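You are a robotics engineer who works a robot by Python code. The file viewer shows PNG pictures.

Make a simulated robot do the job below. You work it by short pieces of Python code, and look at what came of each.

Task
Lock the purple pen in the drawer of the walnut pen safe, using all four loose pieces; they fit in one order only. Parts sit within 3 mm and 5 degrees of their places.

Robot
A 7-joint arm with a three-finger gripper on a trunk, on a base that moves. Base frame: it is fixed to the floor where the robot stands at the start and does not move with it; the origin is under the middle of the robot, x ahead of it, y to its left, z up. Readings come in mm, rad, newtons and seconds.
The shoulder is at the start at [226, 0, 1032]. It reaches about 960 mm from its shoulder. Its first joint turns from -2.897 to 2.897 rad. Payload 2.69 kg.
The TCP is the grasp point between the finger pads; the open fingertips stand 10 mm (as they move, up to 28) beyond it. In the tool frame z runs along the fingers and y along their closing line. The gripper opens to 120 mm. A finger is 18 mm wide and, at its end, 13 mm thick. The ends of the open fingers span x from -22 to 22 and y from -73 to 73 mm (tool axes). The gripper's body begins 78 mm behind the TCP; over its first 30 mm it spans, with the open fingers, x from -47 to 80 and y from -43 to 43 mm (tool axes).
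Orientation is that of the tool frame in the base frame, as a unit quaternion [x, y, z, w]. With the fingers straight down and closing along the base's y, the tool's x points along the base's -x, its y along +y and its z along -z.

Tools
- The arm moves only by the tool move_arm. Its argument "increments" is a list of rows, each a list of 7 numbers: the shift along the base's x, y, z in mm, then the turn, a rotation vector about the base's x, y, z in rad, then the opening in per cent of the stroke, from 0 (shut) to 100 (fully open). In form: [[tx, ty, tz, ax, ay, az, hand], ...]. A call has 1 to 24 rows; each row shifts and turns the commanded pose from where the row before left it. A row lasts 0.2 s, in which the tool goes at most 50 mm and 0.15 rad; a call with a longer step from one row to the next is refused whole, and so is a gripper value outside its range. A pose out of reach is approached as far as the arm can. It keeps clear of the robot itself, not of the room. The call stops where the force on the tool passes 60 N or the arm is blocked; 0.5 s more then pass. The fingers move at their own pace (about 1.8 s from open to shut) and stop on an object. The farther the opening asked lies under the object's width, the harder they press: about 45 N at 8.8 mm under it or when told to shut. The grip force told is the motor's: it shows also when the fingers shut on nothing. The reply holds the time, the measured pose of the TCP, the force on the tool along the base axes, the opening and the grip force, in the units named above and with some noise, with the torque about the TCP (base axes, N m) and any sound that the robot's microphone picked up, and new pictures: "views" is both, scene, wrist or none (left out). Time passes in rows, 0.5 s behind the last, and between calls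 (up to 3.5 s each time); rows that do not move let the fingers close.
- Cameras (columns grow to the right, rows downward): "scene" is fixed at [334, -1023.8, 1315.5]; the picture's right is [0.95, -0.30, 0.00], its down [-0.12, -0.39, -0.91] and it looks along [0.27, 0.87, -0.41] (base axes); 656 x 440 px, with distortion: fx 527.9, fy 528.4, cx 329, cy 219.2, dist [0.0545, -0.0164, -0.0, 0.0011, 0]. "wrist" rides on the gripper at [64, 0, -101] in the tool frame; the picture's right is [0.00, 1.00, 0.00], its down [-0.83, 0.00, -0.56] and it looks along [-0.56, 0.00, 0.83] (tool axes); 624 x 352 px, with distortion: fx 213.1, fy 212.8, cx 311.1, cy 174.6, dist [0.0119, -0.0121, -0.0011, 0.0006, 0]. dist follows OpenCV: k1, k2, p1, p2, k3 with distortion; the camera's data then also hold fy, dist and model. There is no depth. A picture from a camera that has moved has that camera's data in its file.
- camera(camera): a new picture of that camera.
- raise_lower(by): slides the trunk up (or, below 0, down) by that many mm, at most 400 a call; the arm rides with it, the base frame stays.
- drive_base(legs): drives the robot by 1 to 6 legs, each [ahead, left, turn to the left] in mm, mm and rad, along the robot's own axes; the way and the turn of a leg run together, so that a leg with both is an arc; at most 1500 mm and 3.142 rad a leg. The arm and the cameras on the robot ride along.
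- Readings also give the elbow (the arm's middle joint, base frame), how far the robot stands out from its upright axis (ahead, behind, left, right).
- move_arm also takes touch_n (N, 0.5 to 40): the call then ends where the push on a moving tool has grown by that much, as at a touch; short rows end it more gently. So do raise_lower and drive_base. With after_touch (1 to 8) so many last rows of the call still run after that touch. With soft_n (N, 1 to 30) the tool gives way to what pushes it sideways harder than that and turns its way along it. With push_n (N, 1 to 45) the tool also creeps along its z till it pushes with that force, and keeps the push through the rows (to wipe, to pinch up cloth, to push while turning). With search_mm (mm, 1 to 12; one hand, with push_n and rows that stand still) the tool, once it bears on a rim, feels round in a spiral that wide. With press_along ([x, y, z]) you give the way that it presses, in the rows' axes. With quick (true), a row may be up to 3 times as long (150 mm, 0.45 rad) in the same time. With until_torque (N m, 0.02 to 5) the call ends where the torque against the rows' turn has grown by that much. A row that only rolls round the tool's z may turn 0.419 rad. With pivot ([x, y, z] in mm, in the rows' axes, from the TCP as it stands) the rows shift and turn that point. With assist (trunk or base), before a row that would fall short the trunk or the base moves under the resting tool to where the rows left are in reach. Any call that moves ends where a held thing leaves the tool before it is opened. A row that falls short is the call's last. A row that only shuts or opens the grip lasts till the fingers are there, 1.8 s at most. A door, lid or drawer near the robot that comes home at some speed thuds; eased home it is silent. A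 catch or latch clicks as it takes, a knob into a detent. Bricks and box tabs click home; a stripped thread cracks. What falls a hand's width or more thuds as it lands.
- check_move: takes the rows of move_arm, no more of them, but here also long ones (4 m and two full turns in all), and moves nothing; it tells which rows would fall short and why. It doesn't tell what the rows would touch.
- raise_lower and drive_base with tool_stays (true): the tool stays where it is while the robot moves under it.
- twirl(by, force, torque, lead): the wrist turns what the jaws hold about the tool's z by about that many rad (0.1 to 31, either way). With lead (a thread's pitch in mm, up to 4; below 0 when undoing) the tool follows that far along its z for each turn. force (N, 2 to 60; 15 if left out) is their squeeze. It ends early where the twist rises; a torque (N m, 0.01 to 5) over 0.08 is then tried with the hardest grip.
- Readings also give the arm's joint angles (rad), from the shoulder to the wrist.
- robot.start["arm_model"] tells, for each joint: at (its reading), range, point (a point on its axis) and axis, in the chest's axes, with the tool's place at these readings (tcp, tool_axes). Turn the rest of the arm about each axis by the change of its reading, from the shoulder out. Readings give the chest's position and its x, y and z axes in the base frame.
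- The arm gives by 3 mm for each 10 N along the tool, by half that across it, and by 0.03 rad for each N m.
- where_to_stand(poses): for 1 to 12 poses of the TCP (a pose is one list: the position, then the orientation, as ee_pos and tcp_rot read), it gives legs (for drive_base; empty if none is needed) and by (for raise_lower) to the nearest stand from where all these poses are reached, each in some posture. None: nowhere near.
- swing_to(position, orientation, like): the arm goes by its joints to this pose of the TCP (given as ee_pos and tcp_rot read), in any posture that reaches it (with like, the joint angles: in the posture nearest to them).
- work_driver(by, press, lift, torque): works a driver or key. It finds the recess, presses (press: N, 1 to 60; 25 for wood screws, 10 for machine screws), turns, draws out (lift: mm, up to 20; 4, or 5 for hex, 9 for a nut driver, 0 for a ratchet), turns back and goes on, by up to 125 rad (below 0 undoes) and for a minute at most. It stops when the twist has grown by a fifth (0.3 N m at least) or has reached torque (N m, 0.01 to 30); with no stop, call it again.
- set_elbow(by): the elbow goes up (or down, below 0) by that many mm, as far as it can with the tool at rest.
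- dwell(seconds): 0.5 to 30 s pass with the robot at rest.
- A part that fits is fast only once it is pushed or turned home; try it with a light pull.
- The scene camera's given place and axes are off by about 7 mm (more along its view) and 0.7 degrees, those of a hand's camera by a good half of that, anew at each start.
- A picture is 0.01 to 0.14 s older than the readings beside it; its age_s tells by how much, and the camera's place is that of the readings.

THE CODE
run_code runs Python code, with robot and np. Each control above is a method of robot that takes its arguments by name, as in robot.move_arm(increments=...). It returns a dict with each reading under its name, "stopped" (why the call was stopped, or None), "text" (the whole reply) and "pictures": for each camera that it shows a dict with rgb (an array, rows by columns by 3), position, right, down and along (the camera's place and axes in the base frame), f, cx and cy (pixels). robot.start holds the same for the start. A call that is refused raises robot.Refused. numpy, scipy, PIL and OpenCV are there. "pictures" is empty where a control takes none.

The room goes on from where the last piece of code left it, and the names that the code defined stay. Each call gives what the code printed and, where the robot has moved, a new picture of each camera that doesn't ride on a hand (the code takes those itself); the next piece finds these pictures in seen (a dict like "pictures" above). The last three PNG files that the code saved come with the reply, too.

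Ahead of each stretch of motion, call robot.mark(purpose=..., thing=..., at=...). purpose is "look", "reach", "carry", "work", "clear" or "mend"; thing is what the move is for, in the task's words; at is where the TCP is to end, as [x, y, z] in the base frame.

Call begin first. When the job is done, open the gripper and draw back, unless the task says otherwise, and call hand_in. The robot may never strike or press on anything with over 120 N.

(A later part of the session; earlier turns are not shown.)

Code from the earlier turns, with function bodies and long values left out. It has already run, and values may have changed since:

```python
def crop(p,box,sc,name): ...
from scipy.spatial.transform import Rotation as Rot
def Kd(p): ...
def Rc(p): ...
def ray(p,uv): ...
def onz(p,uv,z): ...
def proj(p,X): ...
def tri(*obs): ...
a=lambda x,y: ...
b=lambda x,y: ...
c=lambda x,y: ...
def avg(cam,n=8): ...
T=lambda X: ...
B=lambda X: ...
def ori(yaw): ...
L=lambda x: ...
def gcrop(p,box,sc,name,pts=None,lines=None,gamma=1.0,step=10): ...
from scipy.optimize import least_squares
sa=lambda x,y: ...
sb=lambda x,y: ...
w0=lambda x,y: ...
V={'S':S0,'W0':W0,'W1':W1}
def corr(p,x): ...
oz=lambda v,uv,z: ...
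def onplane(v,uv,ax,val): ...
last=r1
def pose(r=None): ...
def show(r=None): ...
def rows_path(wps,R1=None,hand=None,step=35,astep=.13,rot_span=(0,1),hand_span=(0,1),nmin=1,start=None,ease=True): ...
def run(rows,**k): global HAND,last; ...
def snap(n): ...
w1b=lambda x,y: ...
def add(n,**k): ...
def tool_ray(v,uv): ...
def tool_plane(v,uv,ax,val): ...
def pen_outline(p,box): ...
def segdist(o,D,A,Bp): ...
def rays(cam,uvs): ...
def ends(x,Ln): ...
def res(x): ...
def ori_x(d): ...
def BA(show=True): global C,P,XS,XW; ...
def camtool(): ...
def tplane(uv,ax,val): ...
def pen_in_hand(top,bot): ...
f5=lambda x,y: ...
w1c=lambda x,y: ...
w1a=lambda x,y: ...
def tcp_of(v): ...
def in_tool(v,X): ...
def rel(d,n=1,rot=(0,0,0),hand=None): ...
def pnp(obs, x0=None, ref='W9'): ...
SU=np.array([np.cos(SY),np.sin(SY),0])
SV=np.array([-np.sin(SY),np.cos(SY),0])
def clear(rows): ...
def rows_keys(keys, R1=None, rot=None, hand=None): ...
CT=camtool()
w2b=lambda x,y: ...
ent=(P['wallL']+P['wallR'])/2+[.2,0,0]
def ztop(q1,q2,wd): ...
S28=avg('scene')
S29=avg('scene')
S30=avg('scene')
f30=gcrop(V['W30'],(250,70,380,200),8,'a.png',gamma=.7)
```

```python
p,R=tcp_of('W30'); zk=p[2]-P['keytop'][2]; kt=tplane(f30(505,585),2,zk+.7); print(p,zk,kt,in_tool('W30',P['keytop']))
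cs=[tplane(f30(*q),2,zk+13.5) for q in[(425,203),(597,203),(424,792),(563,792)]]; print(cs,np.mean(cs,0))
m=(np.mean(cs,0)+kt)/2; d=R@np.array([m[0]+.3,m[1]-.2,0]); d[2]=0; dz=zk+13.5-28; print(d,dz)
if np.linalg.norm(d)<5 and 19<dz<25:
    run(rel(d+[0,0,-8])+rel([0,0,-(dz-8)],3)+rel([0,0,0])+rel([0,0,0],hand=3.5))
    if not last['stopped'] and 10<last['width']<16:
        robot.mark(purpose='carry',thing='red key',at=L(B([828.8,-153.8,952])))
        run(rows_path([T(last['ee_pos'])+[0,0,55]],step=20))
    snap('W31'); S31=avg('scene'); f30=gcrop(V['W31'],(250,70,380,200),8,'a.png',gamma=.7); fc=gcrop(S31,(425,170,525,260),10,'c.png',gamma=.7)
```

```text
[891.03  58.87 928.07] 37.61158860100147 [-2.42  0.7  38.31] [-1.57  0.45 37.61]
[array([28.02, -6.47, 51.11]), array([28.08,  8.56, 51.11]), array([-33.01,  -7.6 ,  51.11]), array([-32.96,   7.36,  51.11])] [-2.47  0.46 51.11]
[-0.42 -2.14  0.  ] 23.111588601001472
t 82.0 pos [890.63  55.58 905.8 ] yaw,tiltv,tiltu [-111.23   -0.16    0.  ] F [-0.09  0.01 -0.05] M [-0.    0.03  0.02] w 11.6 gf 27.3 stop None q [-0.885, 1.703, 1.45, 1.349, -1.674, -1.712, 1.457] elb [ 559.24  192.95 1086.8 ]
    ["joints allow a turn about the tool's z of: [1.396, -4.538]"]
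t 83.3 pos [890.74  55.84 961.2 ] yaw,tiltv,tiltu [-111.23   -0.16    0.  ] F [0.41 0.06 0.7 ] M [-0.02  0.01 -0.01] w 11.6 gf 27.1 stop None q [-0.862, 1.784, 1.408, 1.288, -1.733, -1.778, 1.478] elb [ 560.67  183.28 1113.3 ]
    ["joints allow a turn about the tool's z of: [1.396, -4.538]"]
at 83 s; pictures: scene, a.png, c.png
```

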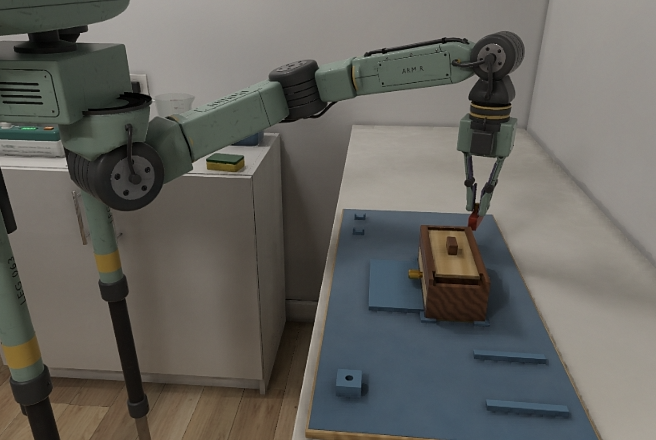

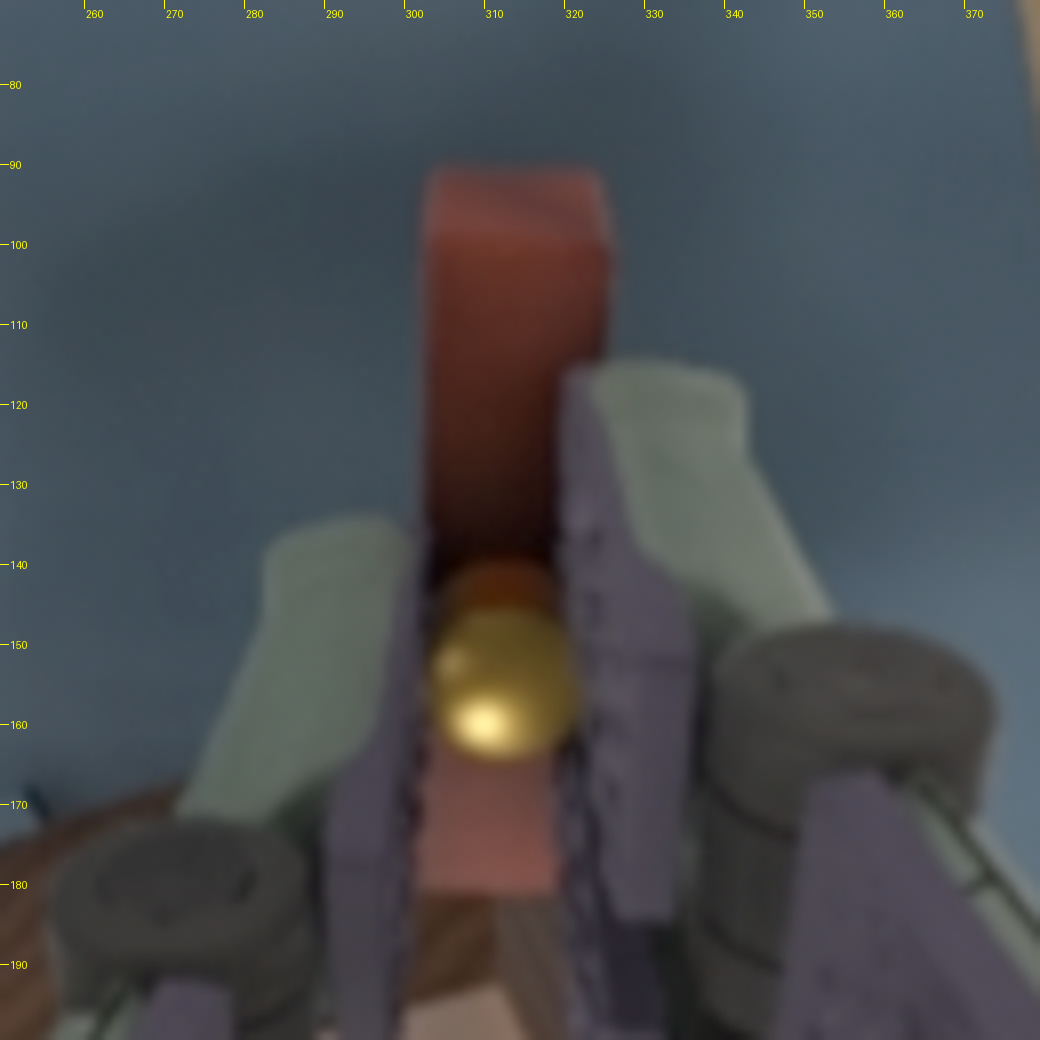

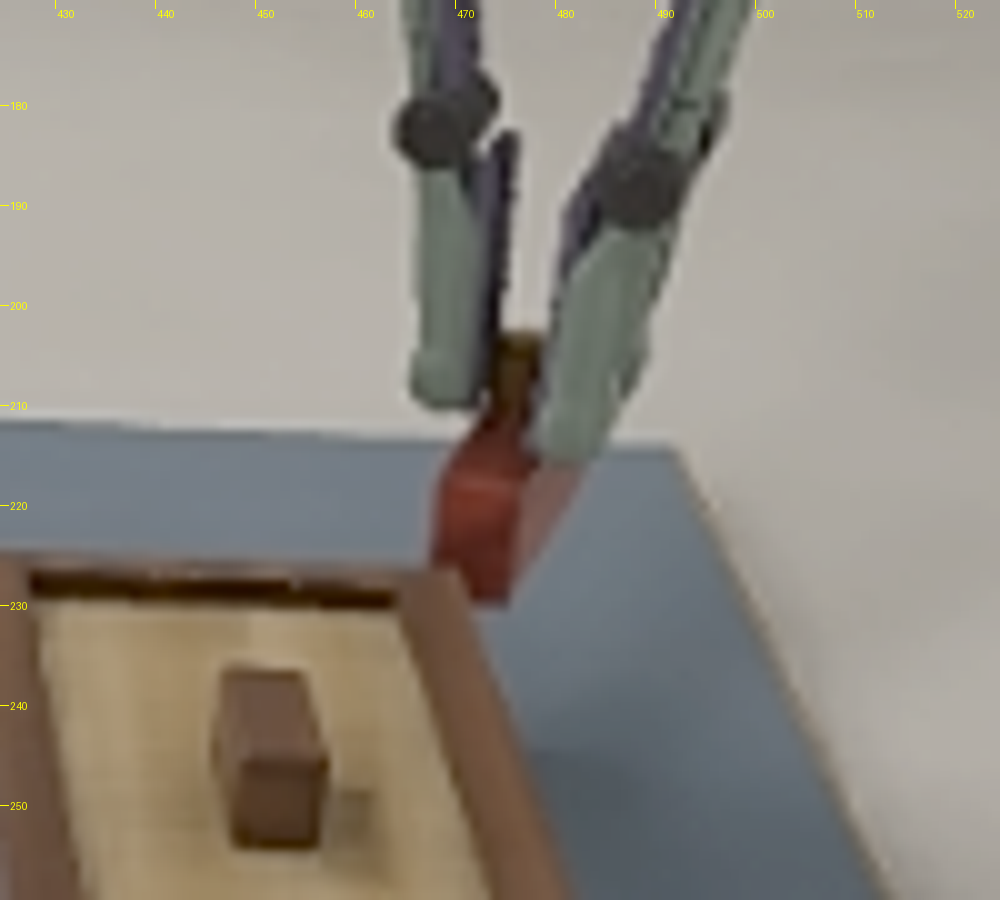

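```python
cs=np.array([tplane(f30(*q),2,28.6) for q in[(424,236),(612,238),(417,894),(556,894)]]); print(cs,cs.mean(0),tplane(f30(503,683),2,15.7))
dd=(cs[0]+cs[1]-cs[2]-cs[3])/2; al=np.degrees(np.arctan2(dd[1],dd[0])); print(al,[tplane(f30(*q),2,52) for q in[(428,168),(603,168)]])
slot=ent+SV*15.6; print(slot,(P['ks4']+P['ks2'])/2)
Rk=ori(-1.13+al); tk=slot-T(Rk.apply([cs.mean(0)[0],cs.mean(0)[1],0])); tk[2]=980
rows=rows_keys([(2,(889,46,995)),(5,(876,-8,1008)),(12,(832,-140,1005)),(15,tk)],Rk,(0,14)); print(max(np.linalg.norm(r_[:3]) for r_ in rows),tk)
run(rows)
snap('W32'); S32=avg('scene'); f32=gcrop(V['W32'],(250,60,380,200),8,'a.png',gamma=.6); fc=gcrop(S32,(415,225,505,305),12,'c.png',gamma=.7,step=5); f32b=gcrop(V['W32'],(250,40,580,220),4.4,'b.png',gamma=.6)
```

```text
[[ 31.08  -5.83  28.6 ]
 [ 30.99   8.37  28.6 ]
 [-30.28  -7.55  28.6 ]
 [-30.24   5.77  28.6 ]] [ 0.39  0.19 28.6 ] [-0.16  0.31 15.7 ]
2.0162809682534943 [array([30.73, -6.19, 52.  ]), array([30.79,  9.02, 52.  ])]
[ 828.94 -154.06  923.12] [ 828.36 -154.04  912.39]
24.08409659406171 [ 829.33 -154.25  980.  ]
t 86.7 pos [ 829.52 -154.61  979.1 ] yaw,tiltv,tiltu [0.8  0.02 0.11] F [ 0.3 -0.2 -0.9] M [-0.02 -0.04  0.  ] w 11.6 gf 27.1 stop None q [-0.658, 1.934, 1.468, 1.56, -1.936, -1.672, -0.96] elb [ 593.22  113.38 1164.6 ]
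    ["joints allow a turn about the tool's z of: [4.014, -2.094]"]
at 87 s; pictures: scene, a.png, c.png, b.png
```

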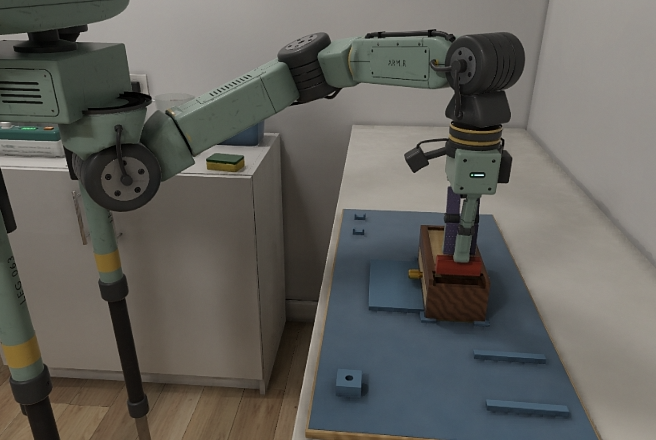

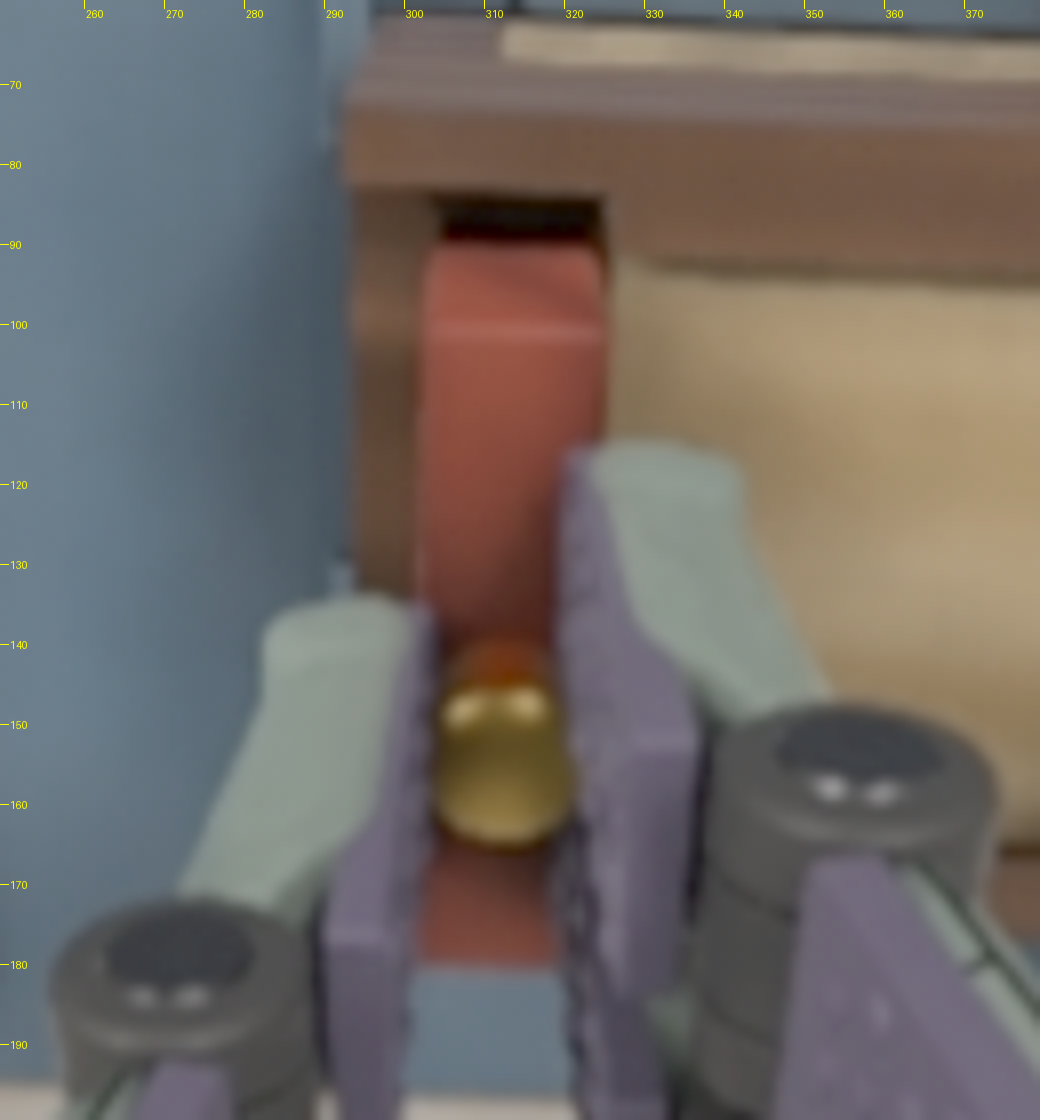

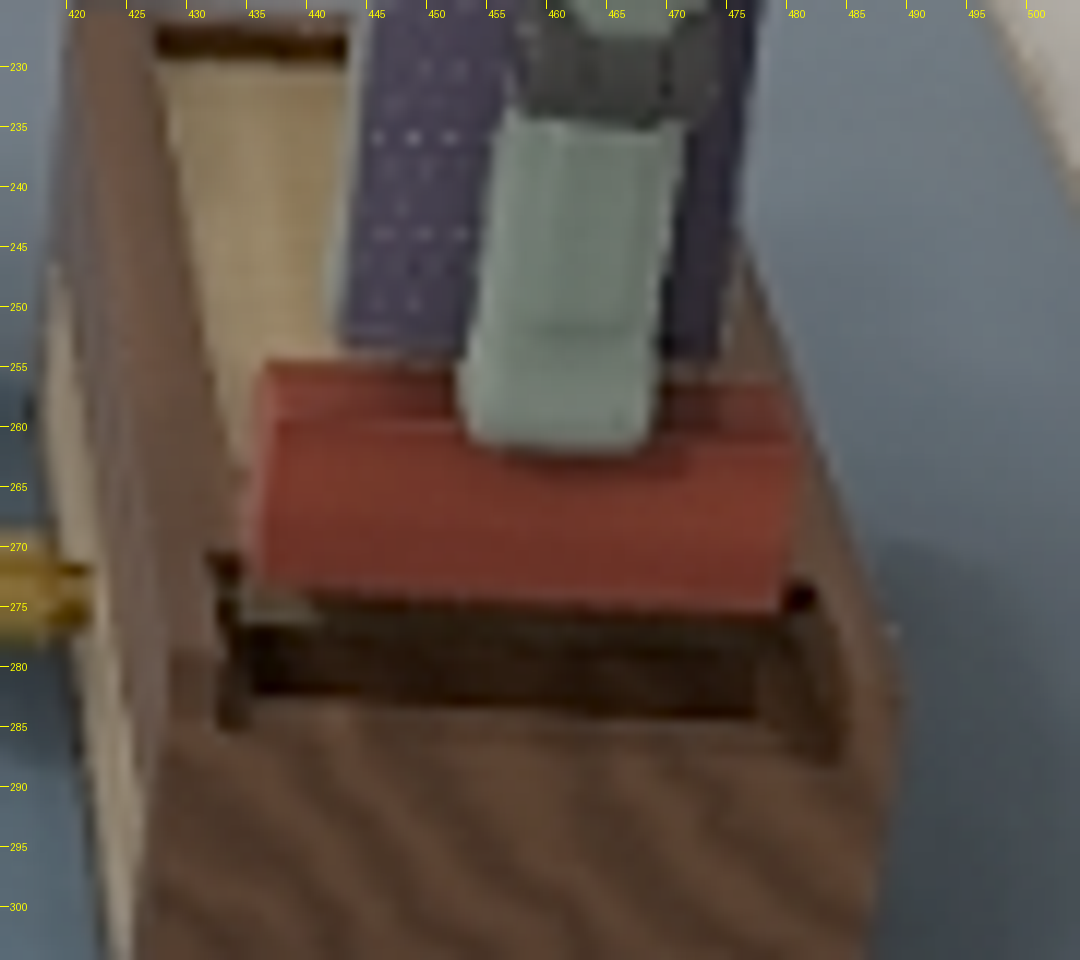

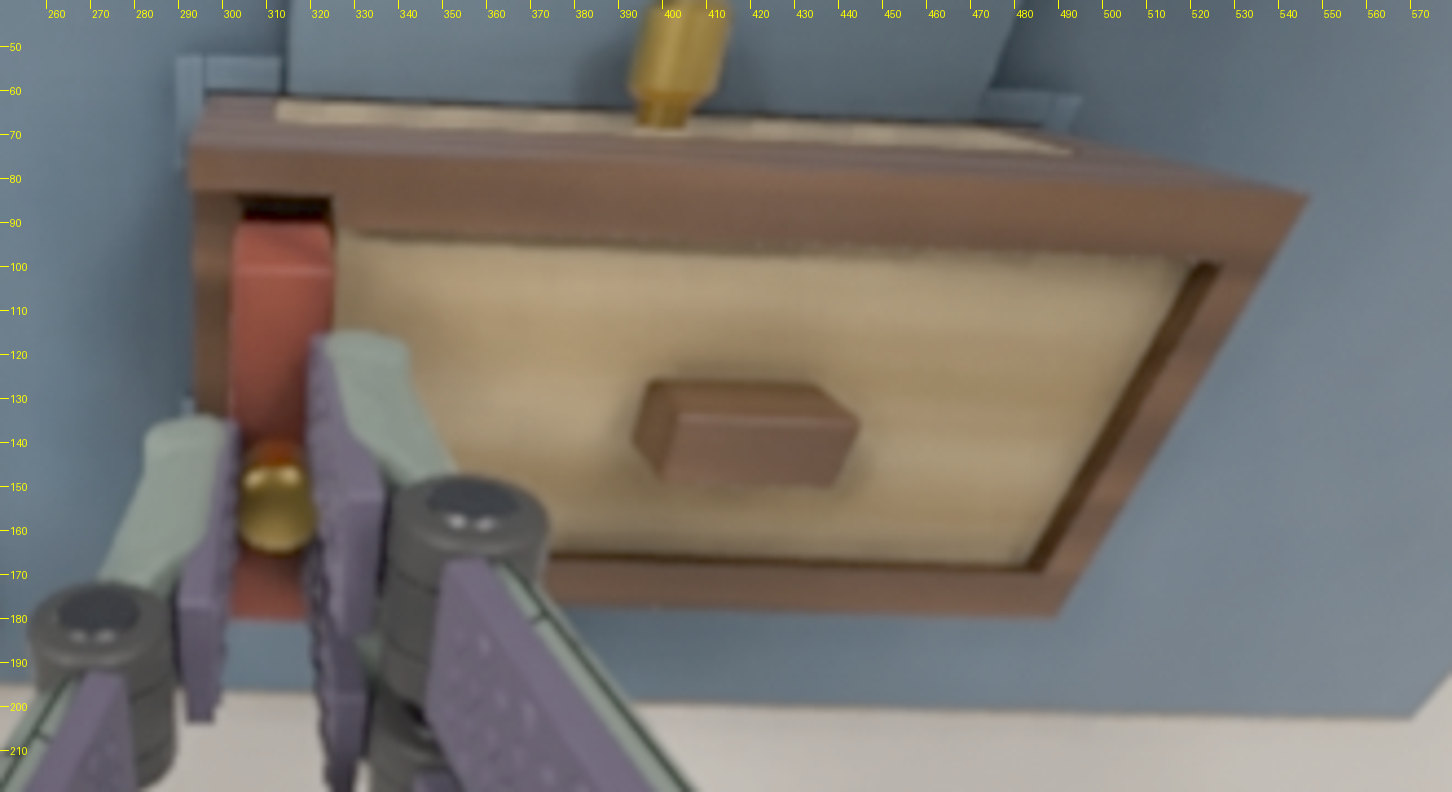

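```python
o32=[('safeNL',f32(340,106)),('wallL',f32(341,186)),('lipL1',f32(608,194)),('ks4',f32(440,198)),('safeTL',f32b(1312,196)),('safeTR',f32b(1056,618)),('inTL',f32b(1224,262)),('inTR',f32b(1041,573))]
p,R=pnp(o32,ref='W32'); print(p,tcp_of('W32')[0],np.degrees(np.arctan2(R[1,0],-R[0,0])))
for n in('safeNL','safeNR','lipL1','lipR1','ks4','ks3','ks2'): print(n,(P[n]-p)@R)
print('top',[tplane(f32(*q),2,29) for q in[(420,328),(609,332),(419,968),(556,968),(417,590)]])
print('bot',[tplane(f32(*q),2,52.5) for q in[(426,246),(601,249)]])
print('slot edge',tplane(f32(441,225),2,((P['ks4']-p)@R)[2]),'lid edge',tplane(f32(609,275),2,((P['ks4']-p)@R)[2]-6))
print('scene slot',onplane('S',fc(252,694),2,912.4),onplane('S',fc(760,719),2,912.4),'key',onplane('S',fc(259,588),1,-161),onplane('S',fc(781,617),1,-161),onplane('S',fc(272,420),1,-161),onplane('S',fc(800,444),1,-161))
```

```text
rms 0.5696472615854964
[ 826.2  -152.72  983.6 ] [ 828.22 -154.57  978.61] -0.5980877365532343
safeNL [ 40.89 -13.93  60.34]
safeNR [-42.59 -16.07  61.43]
lipL1 [34.06  9.43 59.45]
lipR1 [-37.34   7.35  60.6 ]
ks4 [29.65 -5.56 71.5 ]
ks3 [-31.62  -7.21  71.84]
ks2 [-31.87   7.5   70.98]
top [array([30.09, -6.16, 29.  ]), array([29.85,  8.22, 29.  ]), array([-29.86,  -7.36,  29.  ]), array([-29.82,   5.77,  29.  ]), array([ 8.84, -6.8 , 29.  ])]
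bot [array([30.78, -6.38, 52.5 ]), array([30.6 ,  8.88, 52.5 ])]
slot edge [28.49 -5.51 71.5 ] lid edge [25.33 10.59 65.5 ]
scene slot [ 798.06 -160.07  912.4 ] [ 857.03 -160.52  912.4 ] key [ 797.49 -161.    927.46] [ 857.68 -161.    926.63] [ 797.03 -161.    950.  ] [ 857.09 -161.    949.71]
at 87 s; pictures: none, as the robot has not moved
```

```python
def pnp4(obs,ref):
    X=np.array([P[n] for n,_ in obs]); U=np.array([u for _,u in obs]); p0,R0_=tcp_of(ref)
    f=lambda x:Rot.from_rotvec([0,0,x[3]]).as_matrix()@R0_
    s=least_squares(lambda x:(proj(CT,(X-p0-x[:3])@f(x))-U).ravel(),np.zeros(4),x_scale='jac'); print('res',s.fun,'dyaw',np.degrees(s.x[3])); return p0+s.x[:3],f(s.x)
o32b=[o for o in o32 if o[0]!='ks4']
p,R=pnp4(o32b,'W32'); print(p)
for n in('safeNL','safeNR','lipL1','lipR1','ks4','ks3','ks2'): print(n,(P[n]-p)@R)
zl=((P['ks4']-p)@R)[2]-.4
print('slot edge',tplane(f32(441,225),2,zl),'lid edge',tplane(f32(609,275),2,zl-6),'outer',tplane(f32(349,230),2,zl),tplane(f32(353,580),2,zl))
p2,R2=pnp(o32b,ref='W32'); print(p2,[(P[n]-p2)@R2 for n in('ks4','ks3','ks2')])
# key side edges, from luminance and colour profiles
im=V['W32']['rgb'].astype(float)
for row in (93,104,112,128,176): print(row,(im[row-1:row+2,298:329,0]-im[row-1:row+2,298:329,1]).mean(0).round())
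```

```text
res [-0.21 -0.07 -0.04 -0.1   0.27  0.05 -0.41 -0.48 -0.03  0.14  0.02  0.54
  0.49 -0.  ] dyaw -0.031317781578271496
[ 827.59 -154.83  978.22]
safeNL [ 41.51 -13.7   54.98]
safeNR [-41.97 -16.19  54.9 ]
lipL1 [34.6   9.64 54.81]
lipR1 [-36.8    7.26  54.94]
ks4 [30.09 -5.77 66.28]
ks3 [-31.17  -7.65  65.75]
ks2 [-31.47   7.08  65.39]
slot edge [29.68 -5.38 65.88] lid edge [26.67 10.19 59.88] outer [ 29.2  -14.04  65.88] [ -5.81 -15.08  65.88]
rms 0.22837614422667996
[ 826.8  -154.03  980.48] [array([29.79, -5.69, 68.4 ]), array([-31.48,  -7.44,  68.34]), array([-31.75,   7.29,  67.78])]
93 [19. 18. 18. 20. 26. 37. 49. 57. 59. 59. 57. 56. 55. 53. 52. 52. 52. 52.
 53. 54. 56. 58. 58. 60. 58. 52. 42. 29. 20. 18. 18.]
104 [18. 18. 20. 25. 36. 49. 59. 63. 65. 65. 66. 66. 66. 67. 67. 68. 67. 67.
 66. 66. 64. 63. 60. 58. 56. 53. 49. 42. 33. 26. 21.]
112 [17. 17. 18. 24. 34. 47. 55. 59. 61. 61. 61. 61. 61. 60. 60. 60. 60. 59.
 59. 58. 56. 54. 53. 50. 47. 43. 37. 29. 23. 20. 18.]
128 [16. 17. 19. 24. 31. 38. 41. 43. 43. 43. 44. 44. 43. 41. 39. 36. 33. 31.
 29. 27. 24. 19. 14.  9.  8.  7.  7.  6.  2. -3. -7.]
176 [ 6.  7.  9. 16. 26. 35. 40. 42. 43. 42. 42. 42. 41. 41. 41. 40. 39. 39.
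 37. 33. 26. 18. 10.  6.  4.  4.  5.  6.  7.  7.  6.]
at 87 s; pictures: none, as the robot has not moved
```

```python
run(rel([.6,.5,-1.5],1,rot=(0,0,-.1))+rel([0,0,-7],2)+rel([0,.3,-3],1)+rel([0,0,-16],6),touch_n=4)
snap('W33'); S33=avg('scene'); f32=gcrop(V['W33'],(250,60,380,200),8,'a.png',gamma=.6); fc=gcrop(S33,(415,225,505,305),12,'c.png',gamma=.7,step=5); f32b=gcrop(V['W33'],(250,40,580,220),4.4,'b.png',gamma=.6)
```

```text
t 89.0 pos [ 829.87 -152.53  961.  ] yaw,tiltv,tiltu [ 0.8  -0.11  0.02] F [1.08 0.54 1.6 ] M [ 0.02 -0.03 -0.01] w 11.6 gf 26.4 stop stopped in row 9: the force on the tool changed by as much as was asked; the commanded pose now lies on the row's line, as far along as the tool got q [-0.661, 1.908, 1.48, 1.58, -1.908, -1.653, -0.965] elb [ 592.64  120.16 1154.7 ]
    ["joints allow a turn about the tool's z of: [4.014, -2.094]", "stopped in row 9: the force on the tool changed by as much as was asked; the commanded pose now lies on the row's line, as far along as the tool got"]
at 89 s; pictures: scene, a.png, c.png, b.png
```

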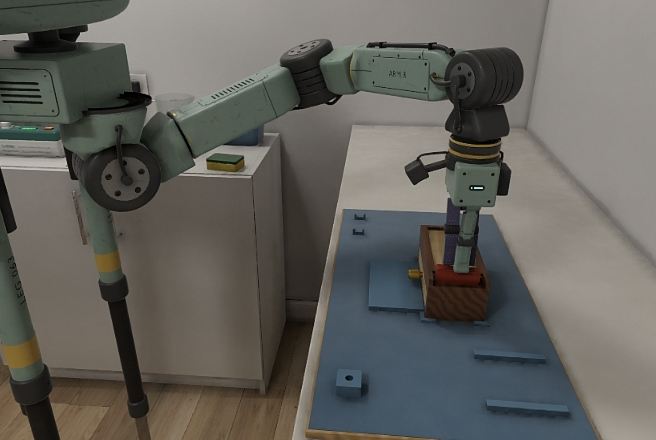

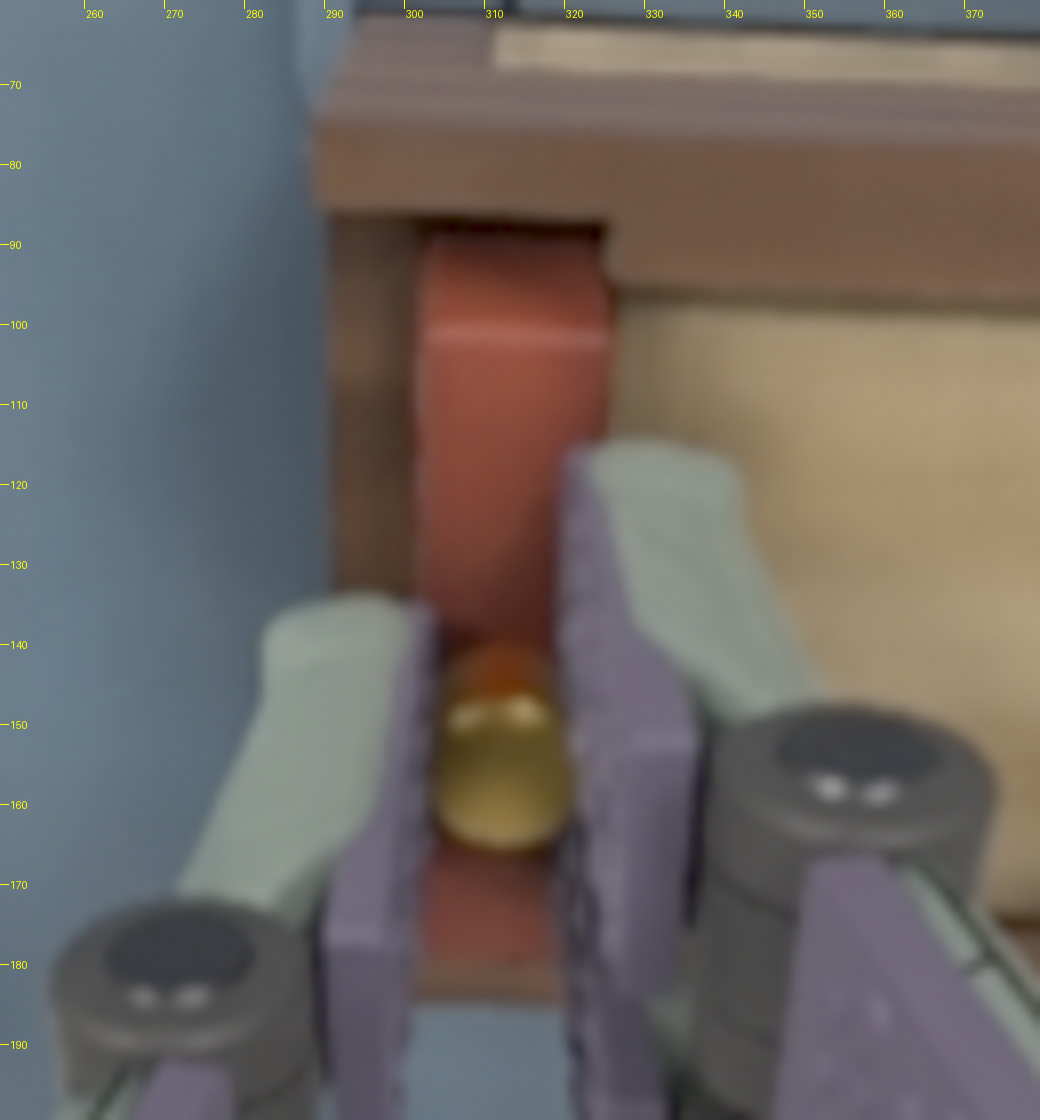

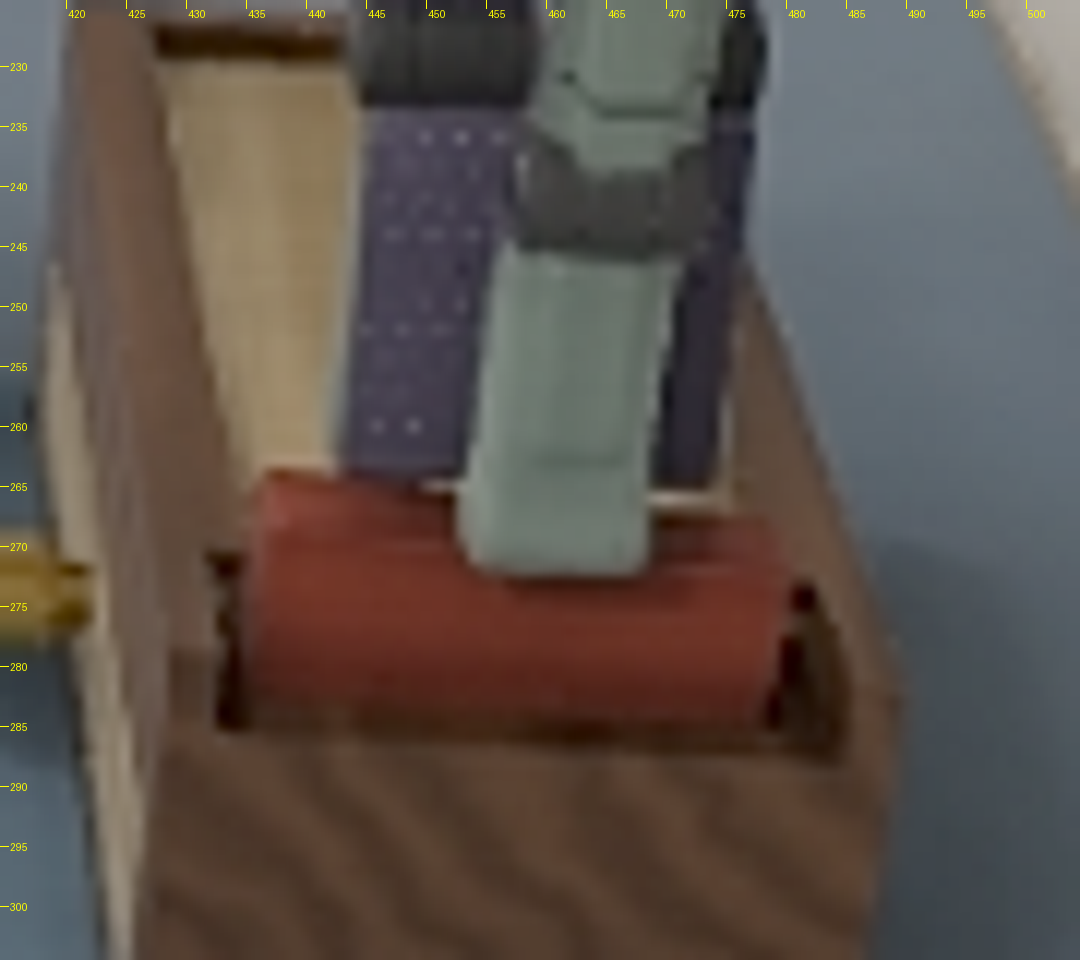

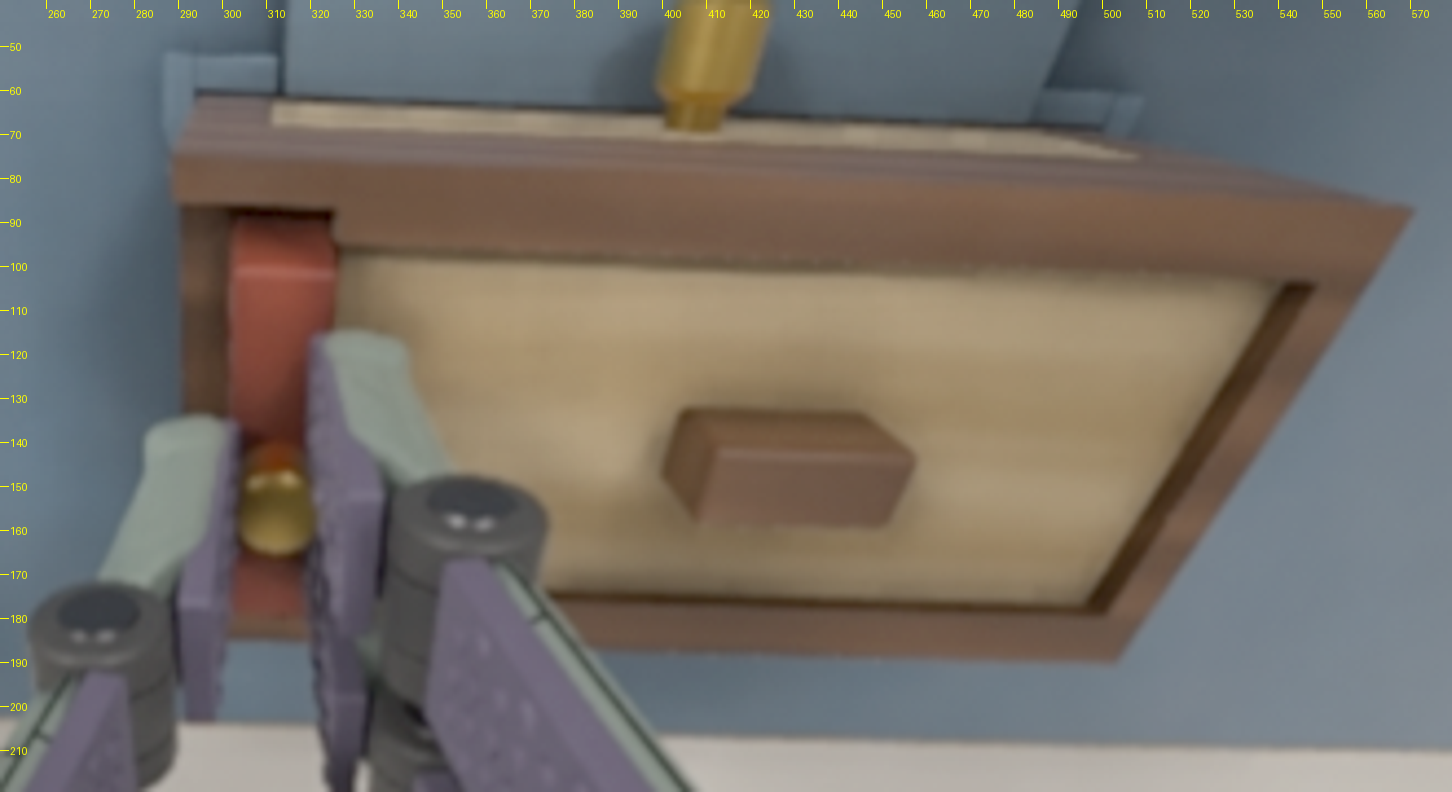

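```python
o33=[('safeNL',f32(312,127)),('wallL',f32(314,209)),('lipL1',f32(612,219)),('safeTL',f32b(1417,208)),('safeTR',f32b(1117,663)),('inTL',f32b(1317,283)),('inTR',f32b(1106,613))]
p,R=pnp4(o33,'W33'); print(p)
for n in('safeNL','safeNR','lipL1','lipR1','ks4','ks3','ks2','lipL2','lipR2'): print(n,(P[n]-p)@R)
print('top',[tplane(f32(*q),2,z) for q,z in[((420,333),27.3),((614,338),27.3),((419,958),30.3),((556,958),30.3)]])
print('bot',[tplane(f32(*q),2,49) for q in[(426,232),(601,238)]])
print('key',[onplane('S',fc(*q),1,v_) for q,v_ in[((262,467),-146.5),((778,519),-146.5),((246,700),-160.5),((770,715),-160.5),((790,580),-160.5)]])
print('walls',onplane('S',fc(217,728),1,-168.5),onplane('S',fc(836,766),1,-169.8))
```

```text
res [-0.17 -0.5   0.03  0.24  0.15  0.17 -0.61 -0.2   0.28 -0.14  0.26  0.16
  0.15  0.36] dyaw -0.11172497094728208
[ 828.97 -153.99  961.43]
safeNL [ 42.82 -14.56  38.22]
safeNR [-40.66 -16.8   38.12]
lipL1 [35.98  8.81 38.  ]
lipR1 [-35.43   6.64  38.13]
ks4 [31.42 -6.58 49.5 ]
ks3 [-29.84  -8.28  48.96]
ks2 [-30.1    6.45  48.58]
lipL2 [31.11  8.74 38.07]
lipR2 [-30.29   6.75  38.18]
top [array([30.17, -6.11, 27.3 ]), array([29.87,  8.49, 27.3 ]), array([-29.61,  -7.4 ,  30.3 ]), array([-29.57,   5.81,  30.3 ])]
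bot [array([32.69, -6.25, 49.  ]), array([32.27,  8.62, 49.  ])]
key [array([ 798.72, -146.5 ,  935.66]), array([ 859.39, -146.5 ,  931.56]), array([ 797.37, -160.5 ,  911.8 ]), array([ 858.12, -160.5 ,  913.  ]), array([ 858.24, -160.5 ,  931.36])]
walls [ 793.06 -168.5   912.63] [ 864.05 -169.8   912.12]
at 89 s; pictures: none, as the robot has not moved
```

```python
robot.mark(purpose='mend',thing='red key',at=L(B([828.8,-153,954])))
run(rel([0,0,1.0],1)+rel([-1.1,0,1.0],2,rot=(0,-2.8,0)))
snap('W34'); S34=avg('scene'); f32=gcrop(V['W34'],(250,60,380,200),8,'a.png',gamma=.6); fc=gcrop(S34,(415,225,505,305),12,'c.png',gamma=.7,step=5); f32b=gcrop(V['W34'],(250,40,580,220),4.4,'b.png',gamma=.6)
```

```text
t 89.9 pos [ 829.61 -152.96  963.4 ] yaw,tiltv,tiltu [ 0.81 -2.97  0.36] F [-0.17  0.15  0.5 ] M [-0.01  0.02 -0.01] w 11.6 gf 26.7 stop None q [-0.686, 1.916, 1.466, 1.628, -1.878, -1.623, -0.99] elb [ 589.22  121.15 1161.  ]
    ["joints allow a turn about the tool's z of: [4.014, -2.094]"]
at 90 s; pictures: scene, a.png, c.png, b.png
```

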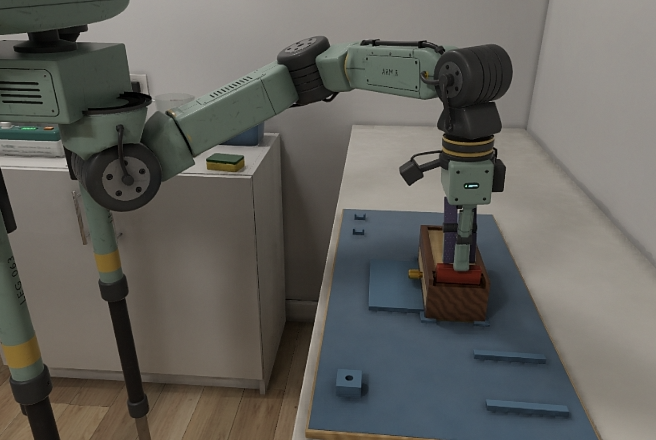

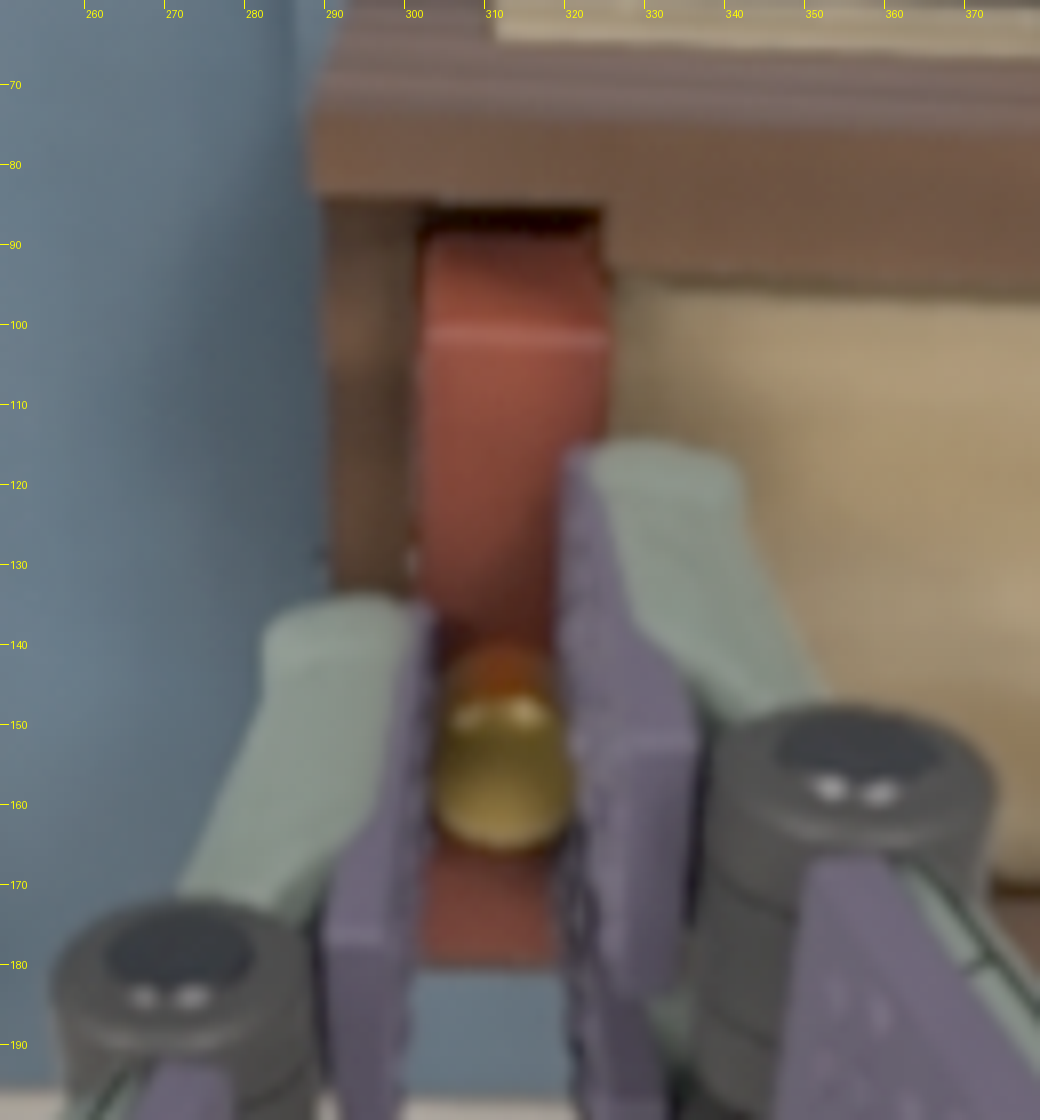

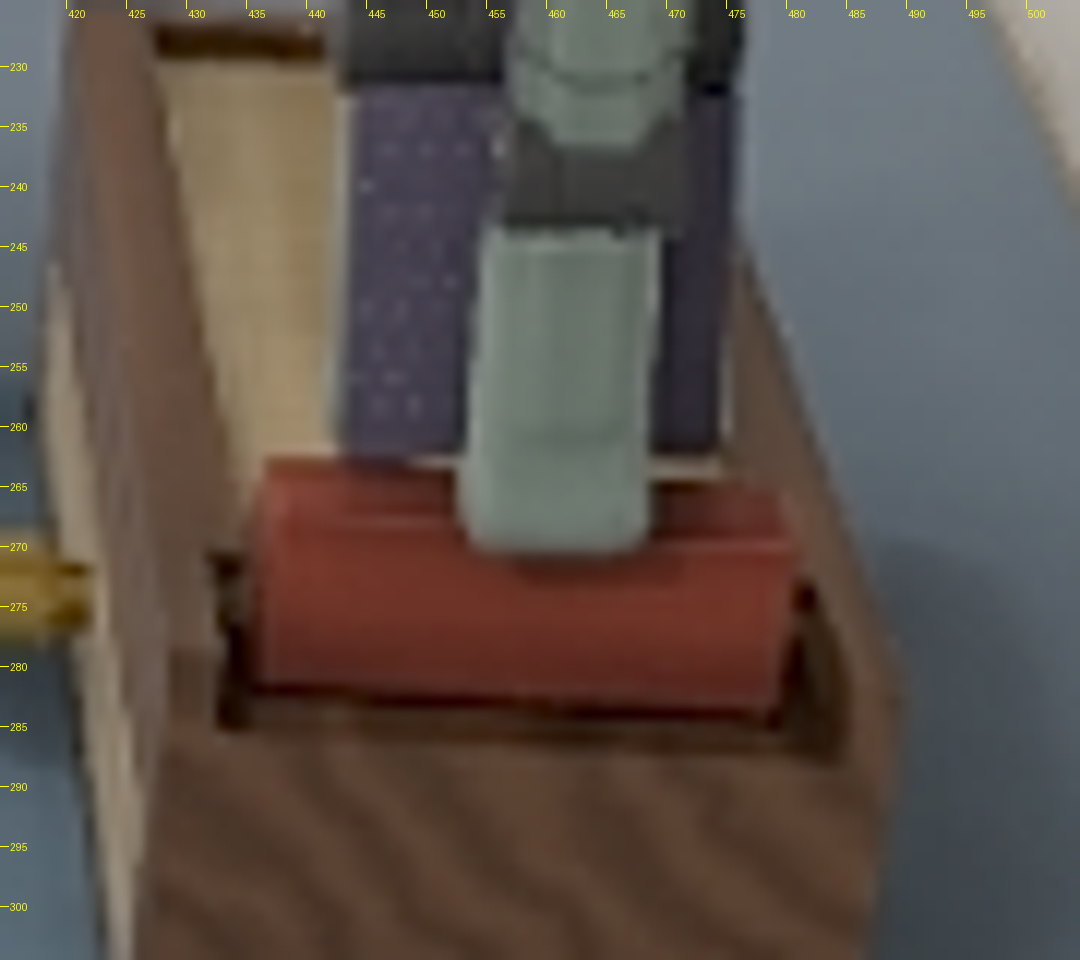

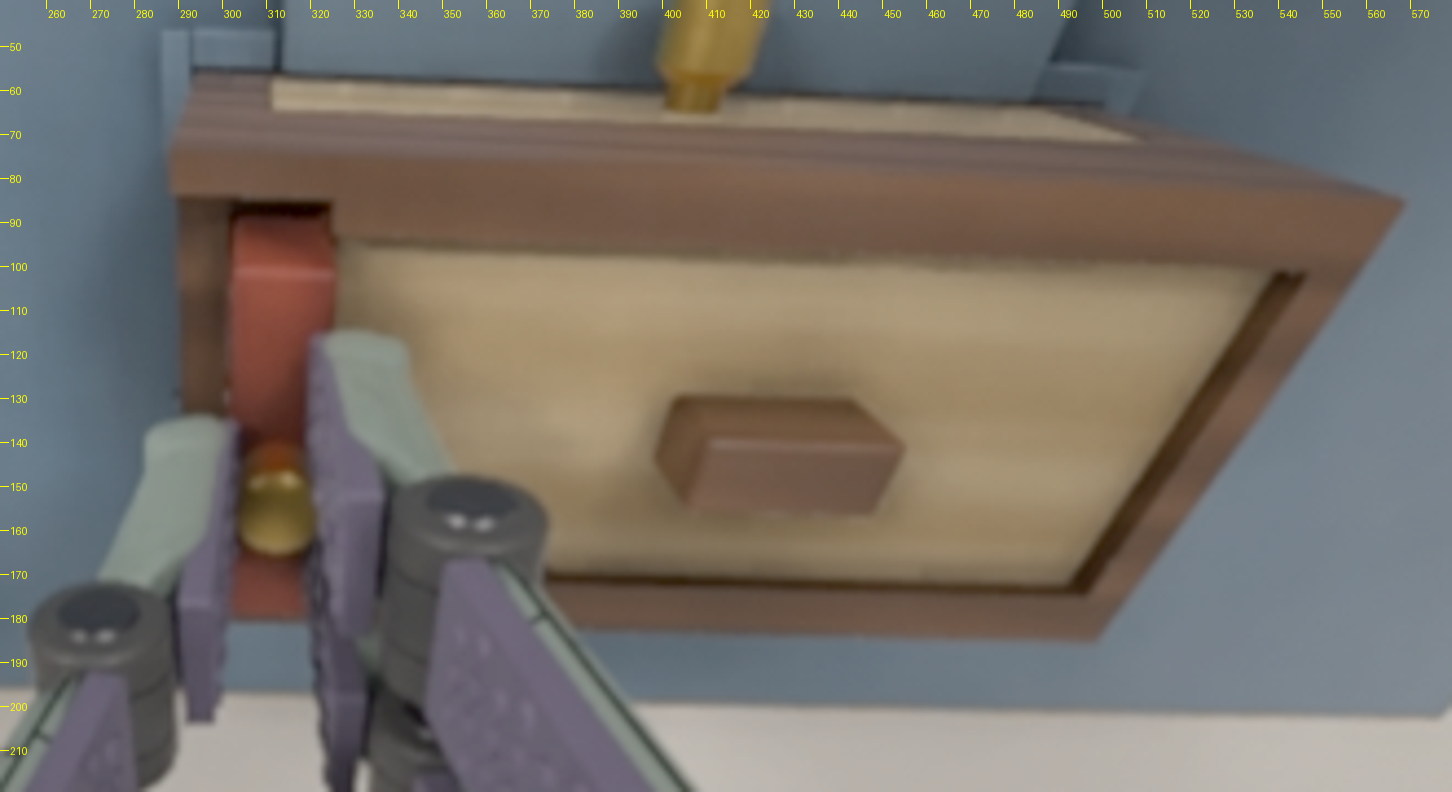

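```python
print([onplane('S',fc(*q),1,-160.3) for q in[(257,682),(781,709)]])
robot.mark(purpose='carry',thing='red key',at=L(B([829,-153,950.5])))
run(rel([-.3,-.2,-1.5],1)+rel([0,0,-13.5],6),touch_n=4)
snap('W35'); S35=avg('scene'); f32=gcrop(V['W35'],(250,60,380,200),8,'a.png',gamma=.6); fc=gcrop(S35,(415,225,505,305),12,'c.png',gamma=.7,step=5); f32b=gcrop(V['W35'],(250,40,580,220),4.4,'b.png',gamma=.6)
```

```text
[array([ 798.47, -160.3 ,  914.22]), array([ 859.33, -160.3 ,  913.76])]
t 91.7 pos [ 828.11 -154.32  950.4 ] yaw,tiltv,tiltu [ 0.8  -2.99  0.25] F [0.02 0.22 2.  ] M [0.03 0.   0.03] w 11.6 gf 26.6 stop None q [-0.689, 1.895, 1.478, 1.648, -1.859, -1.607, -1.0] elb [ 592.55  125.19 1150.6 ]
    ["joints allow a turn about the tool's z of: [4.014, -2.094]"]
at 92 s; pictures: scene, a.png, c.png, b.png
```

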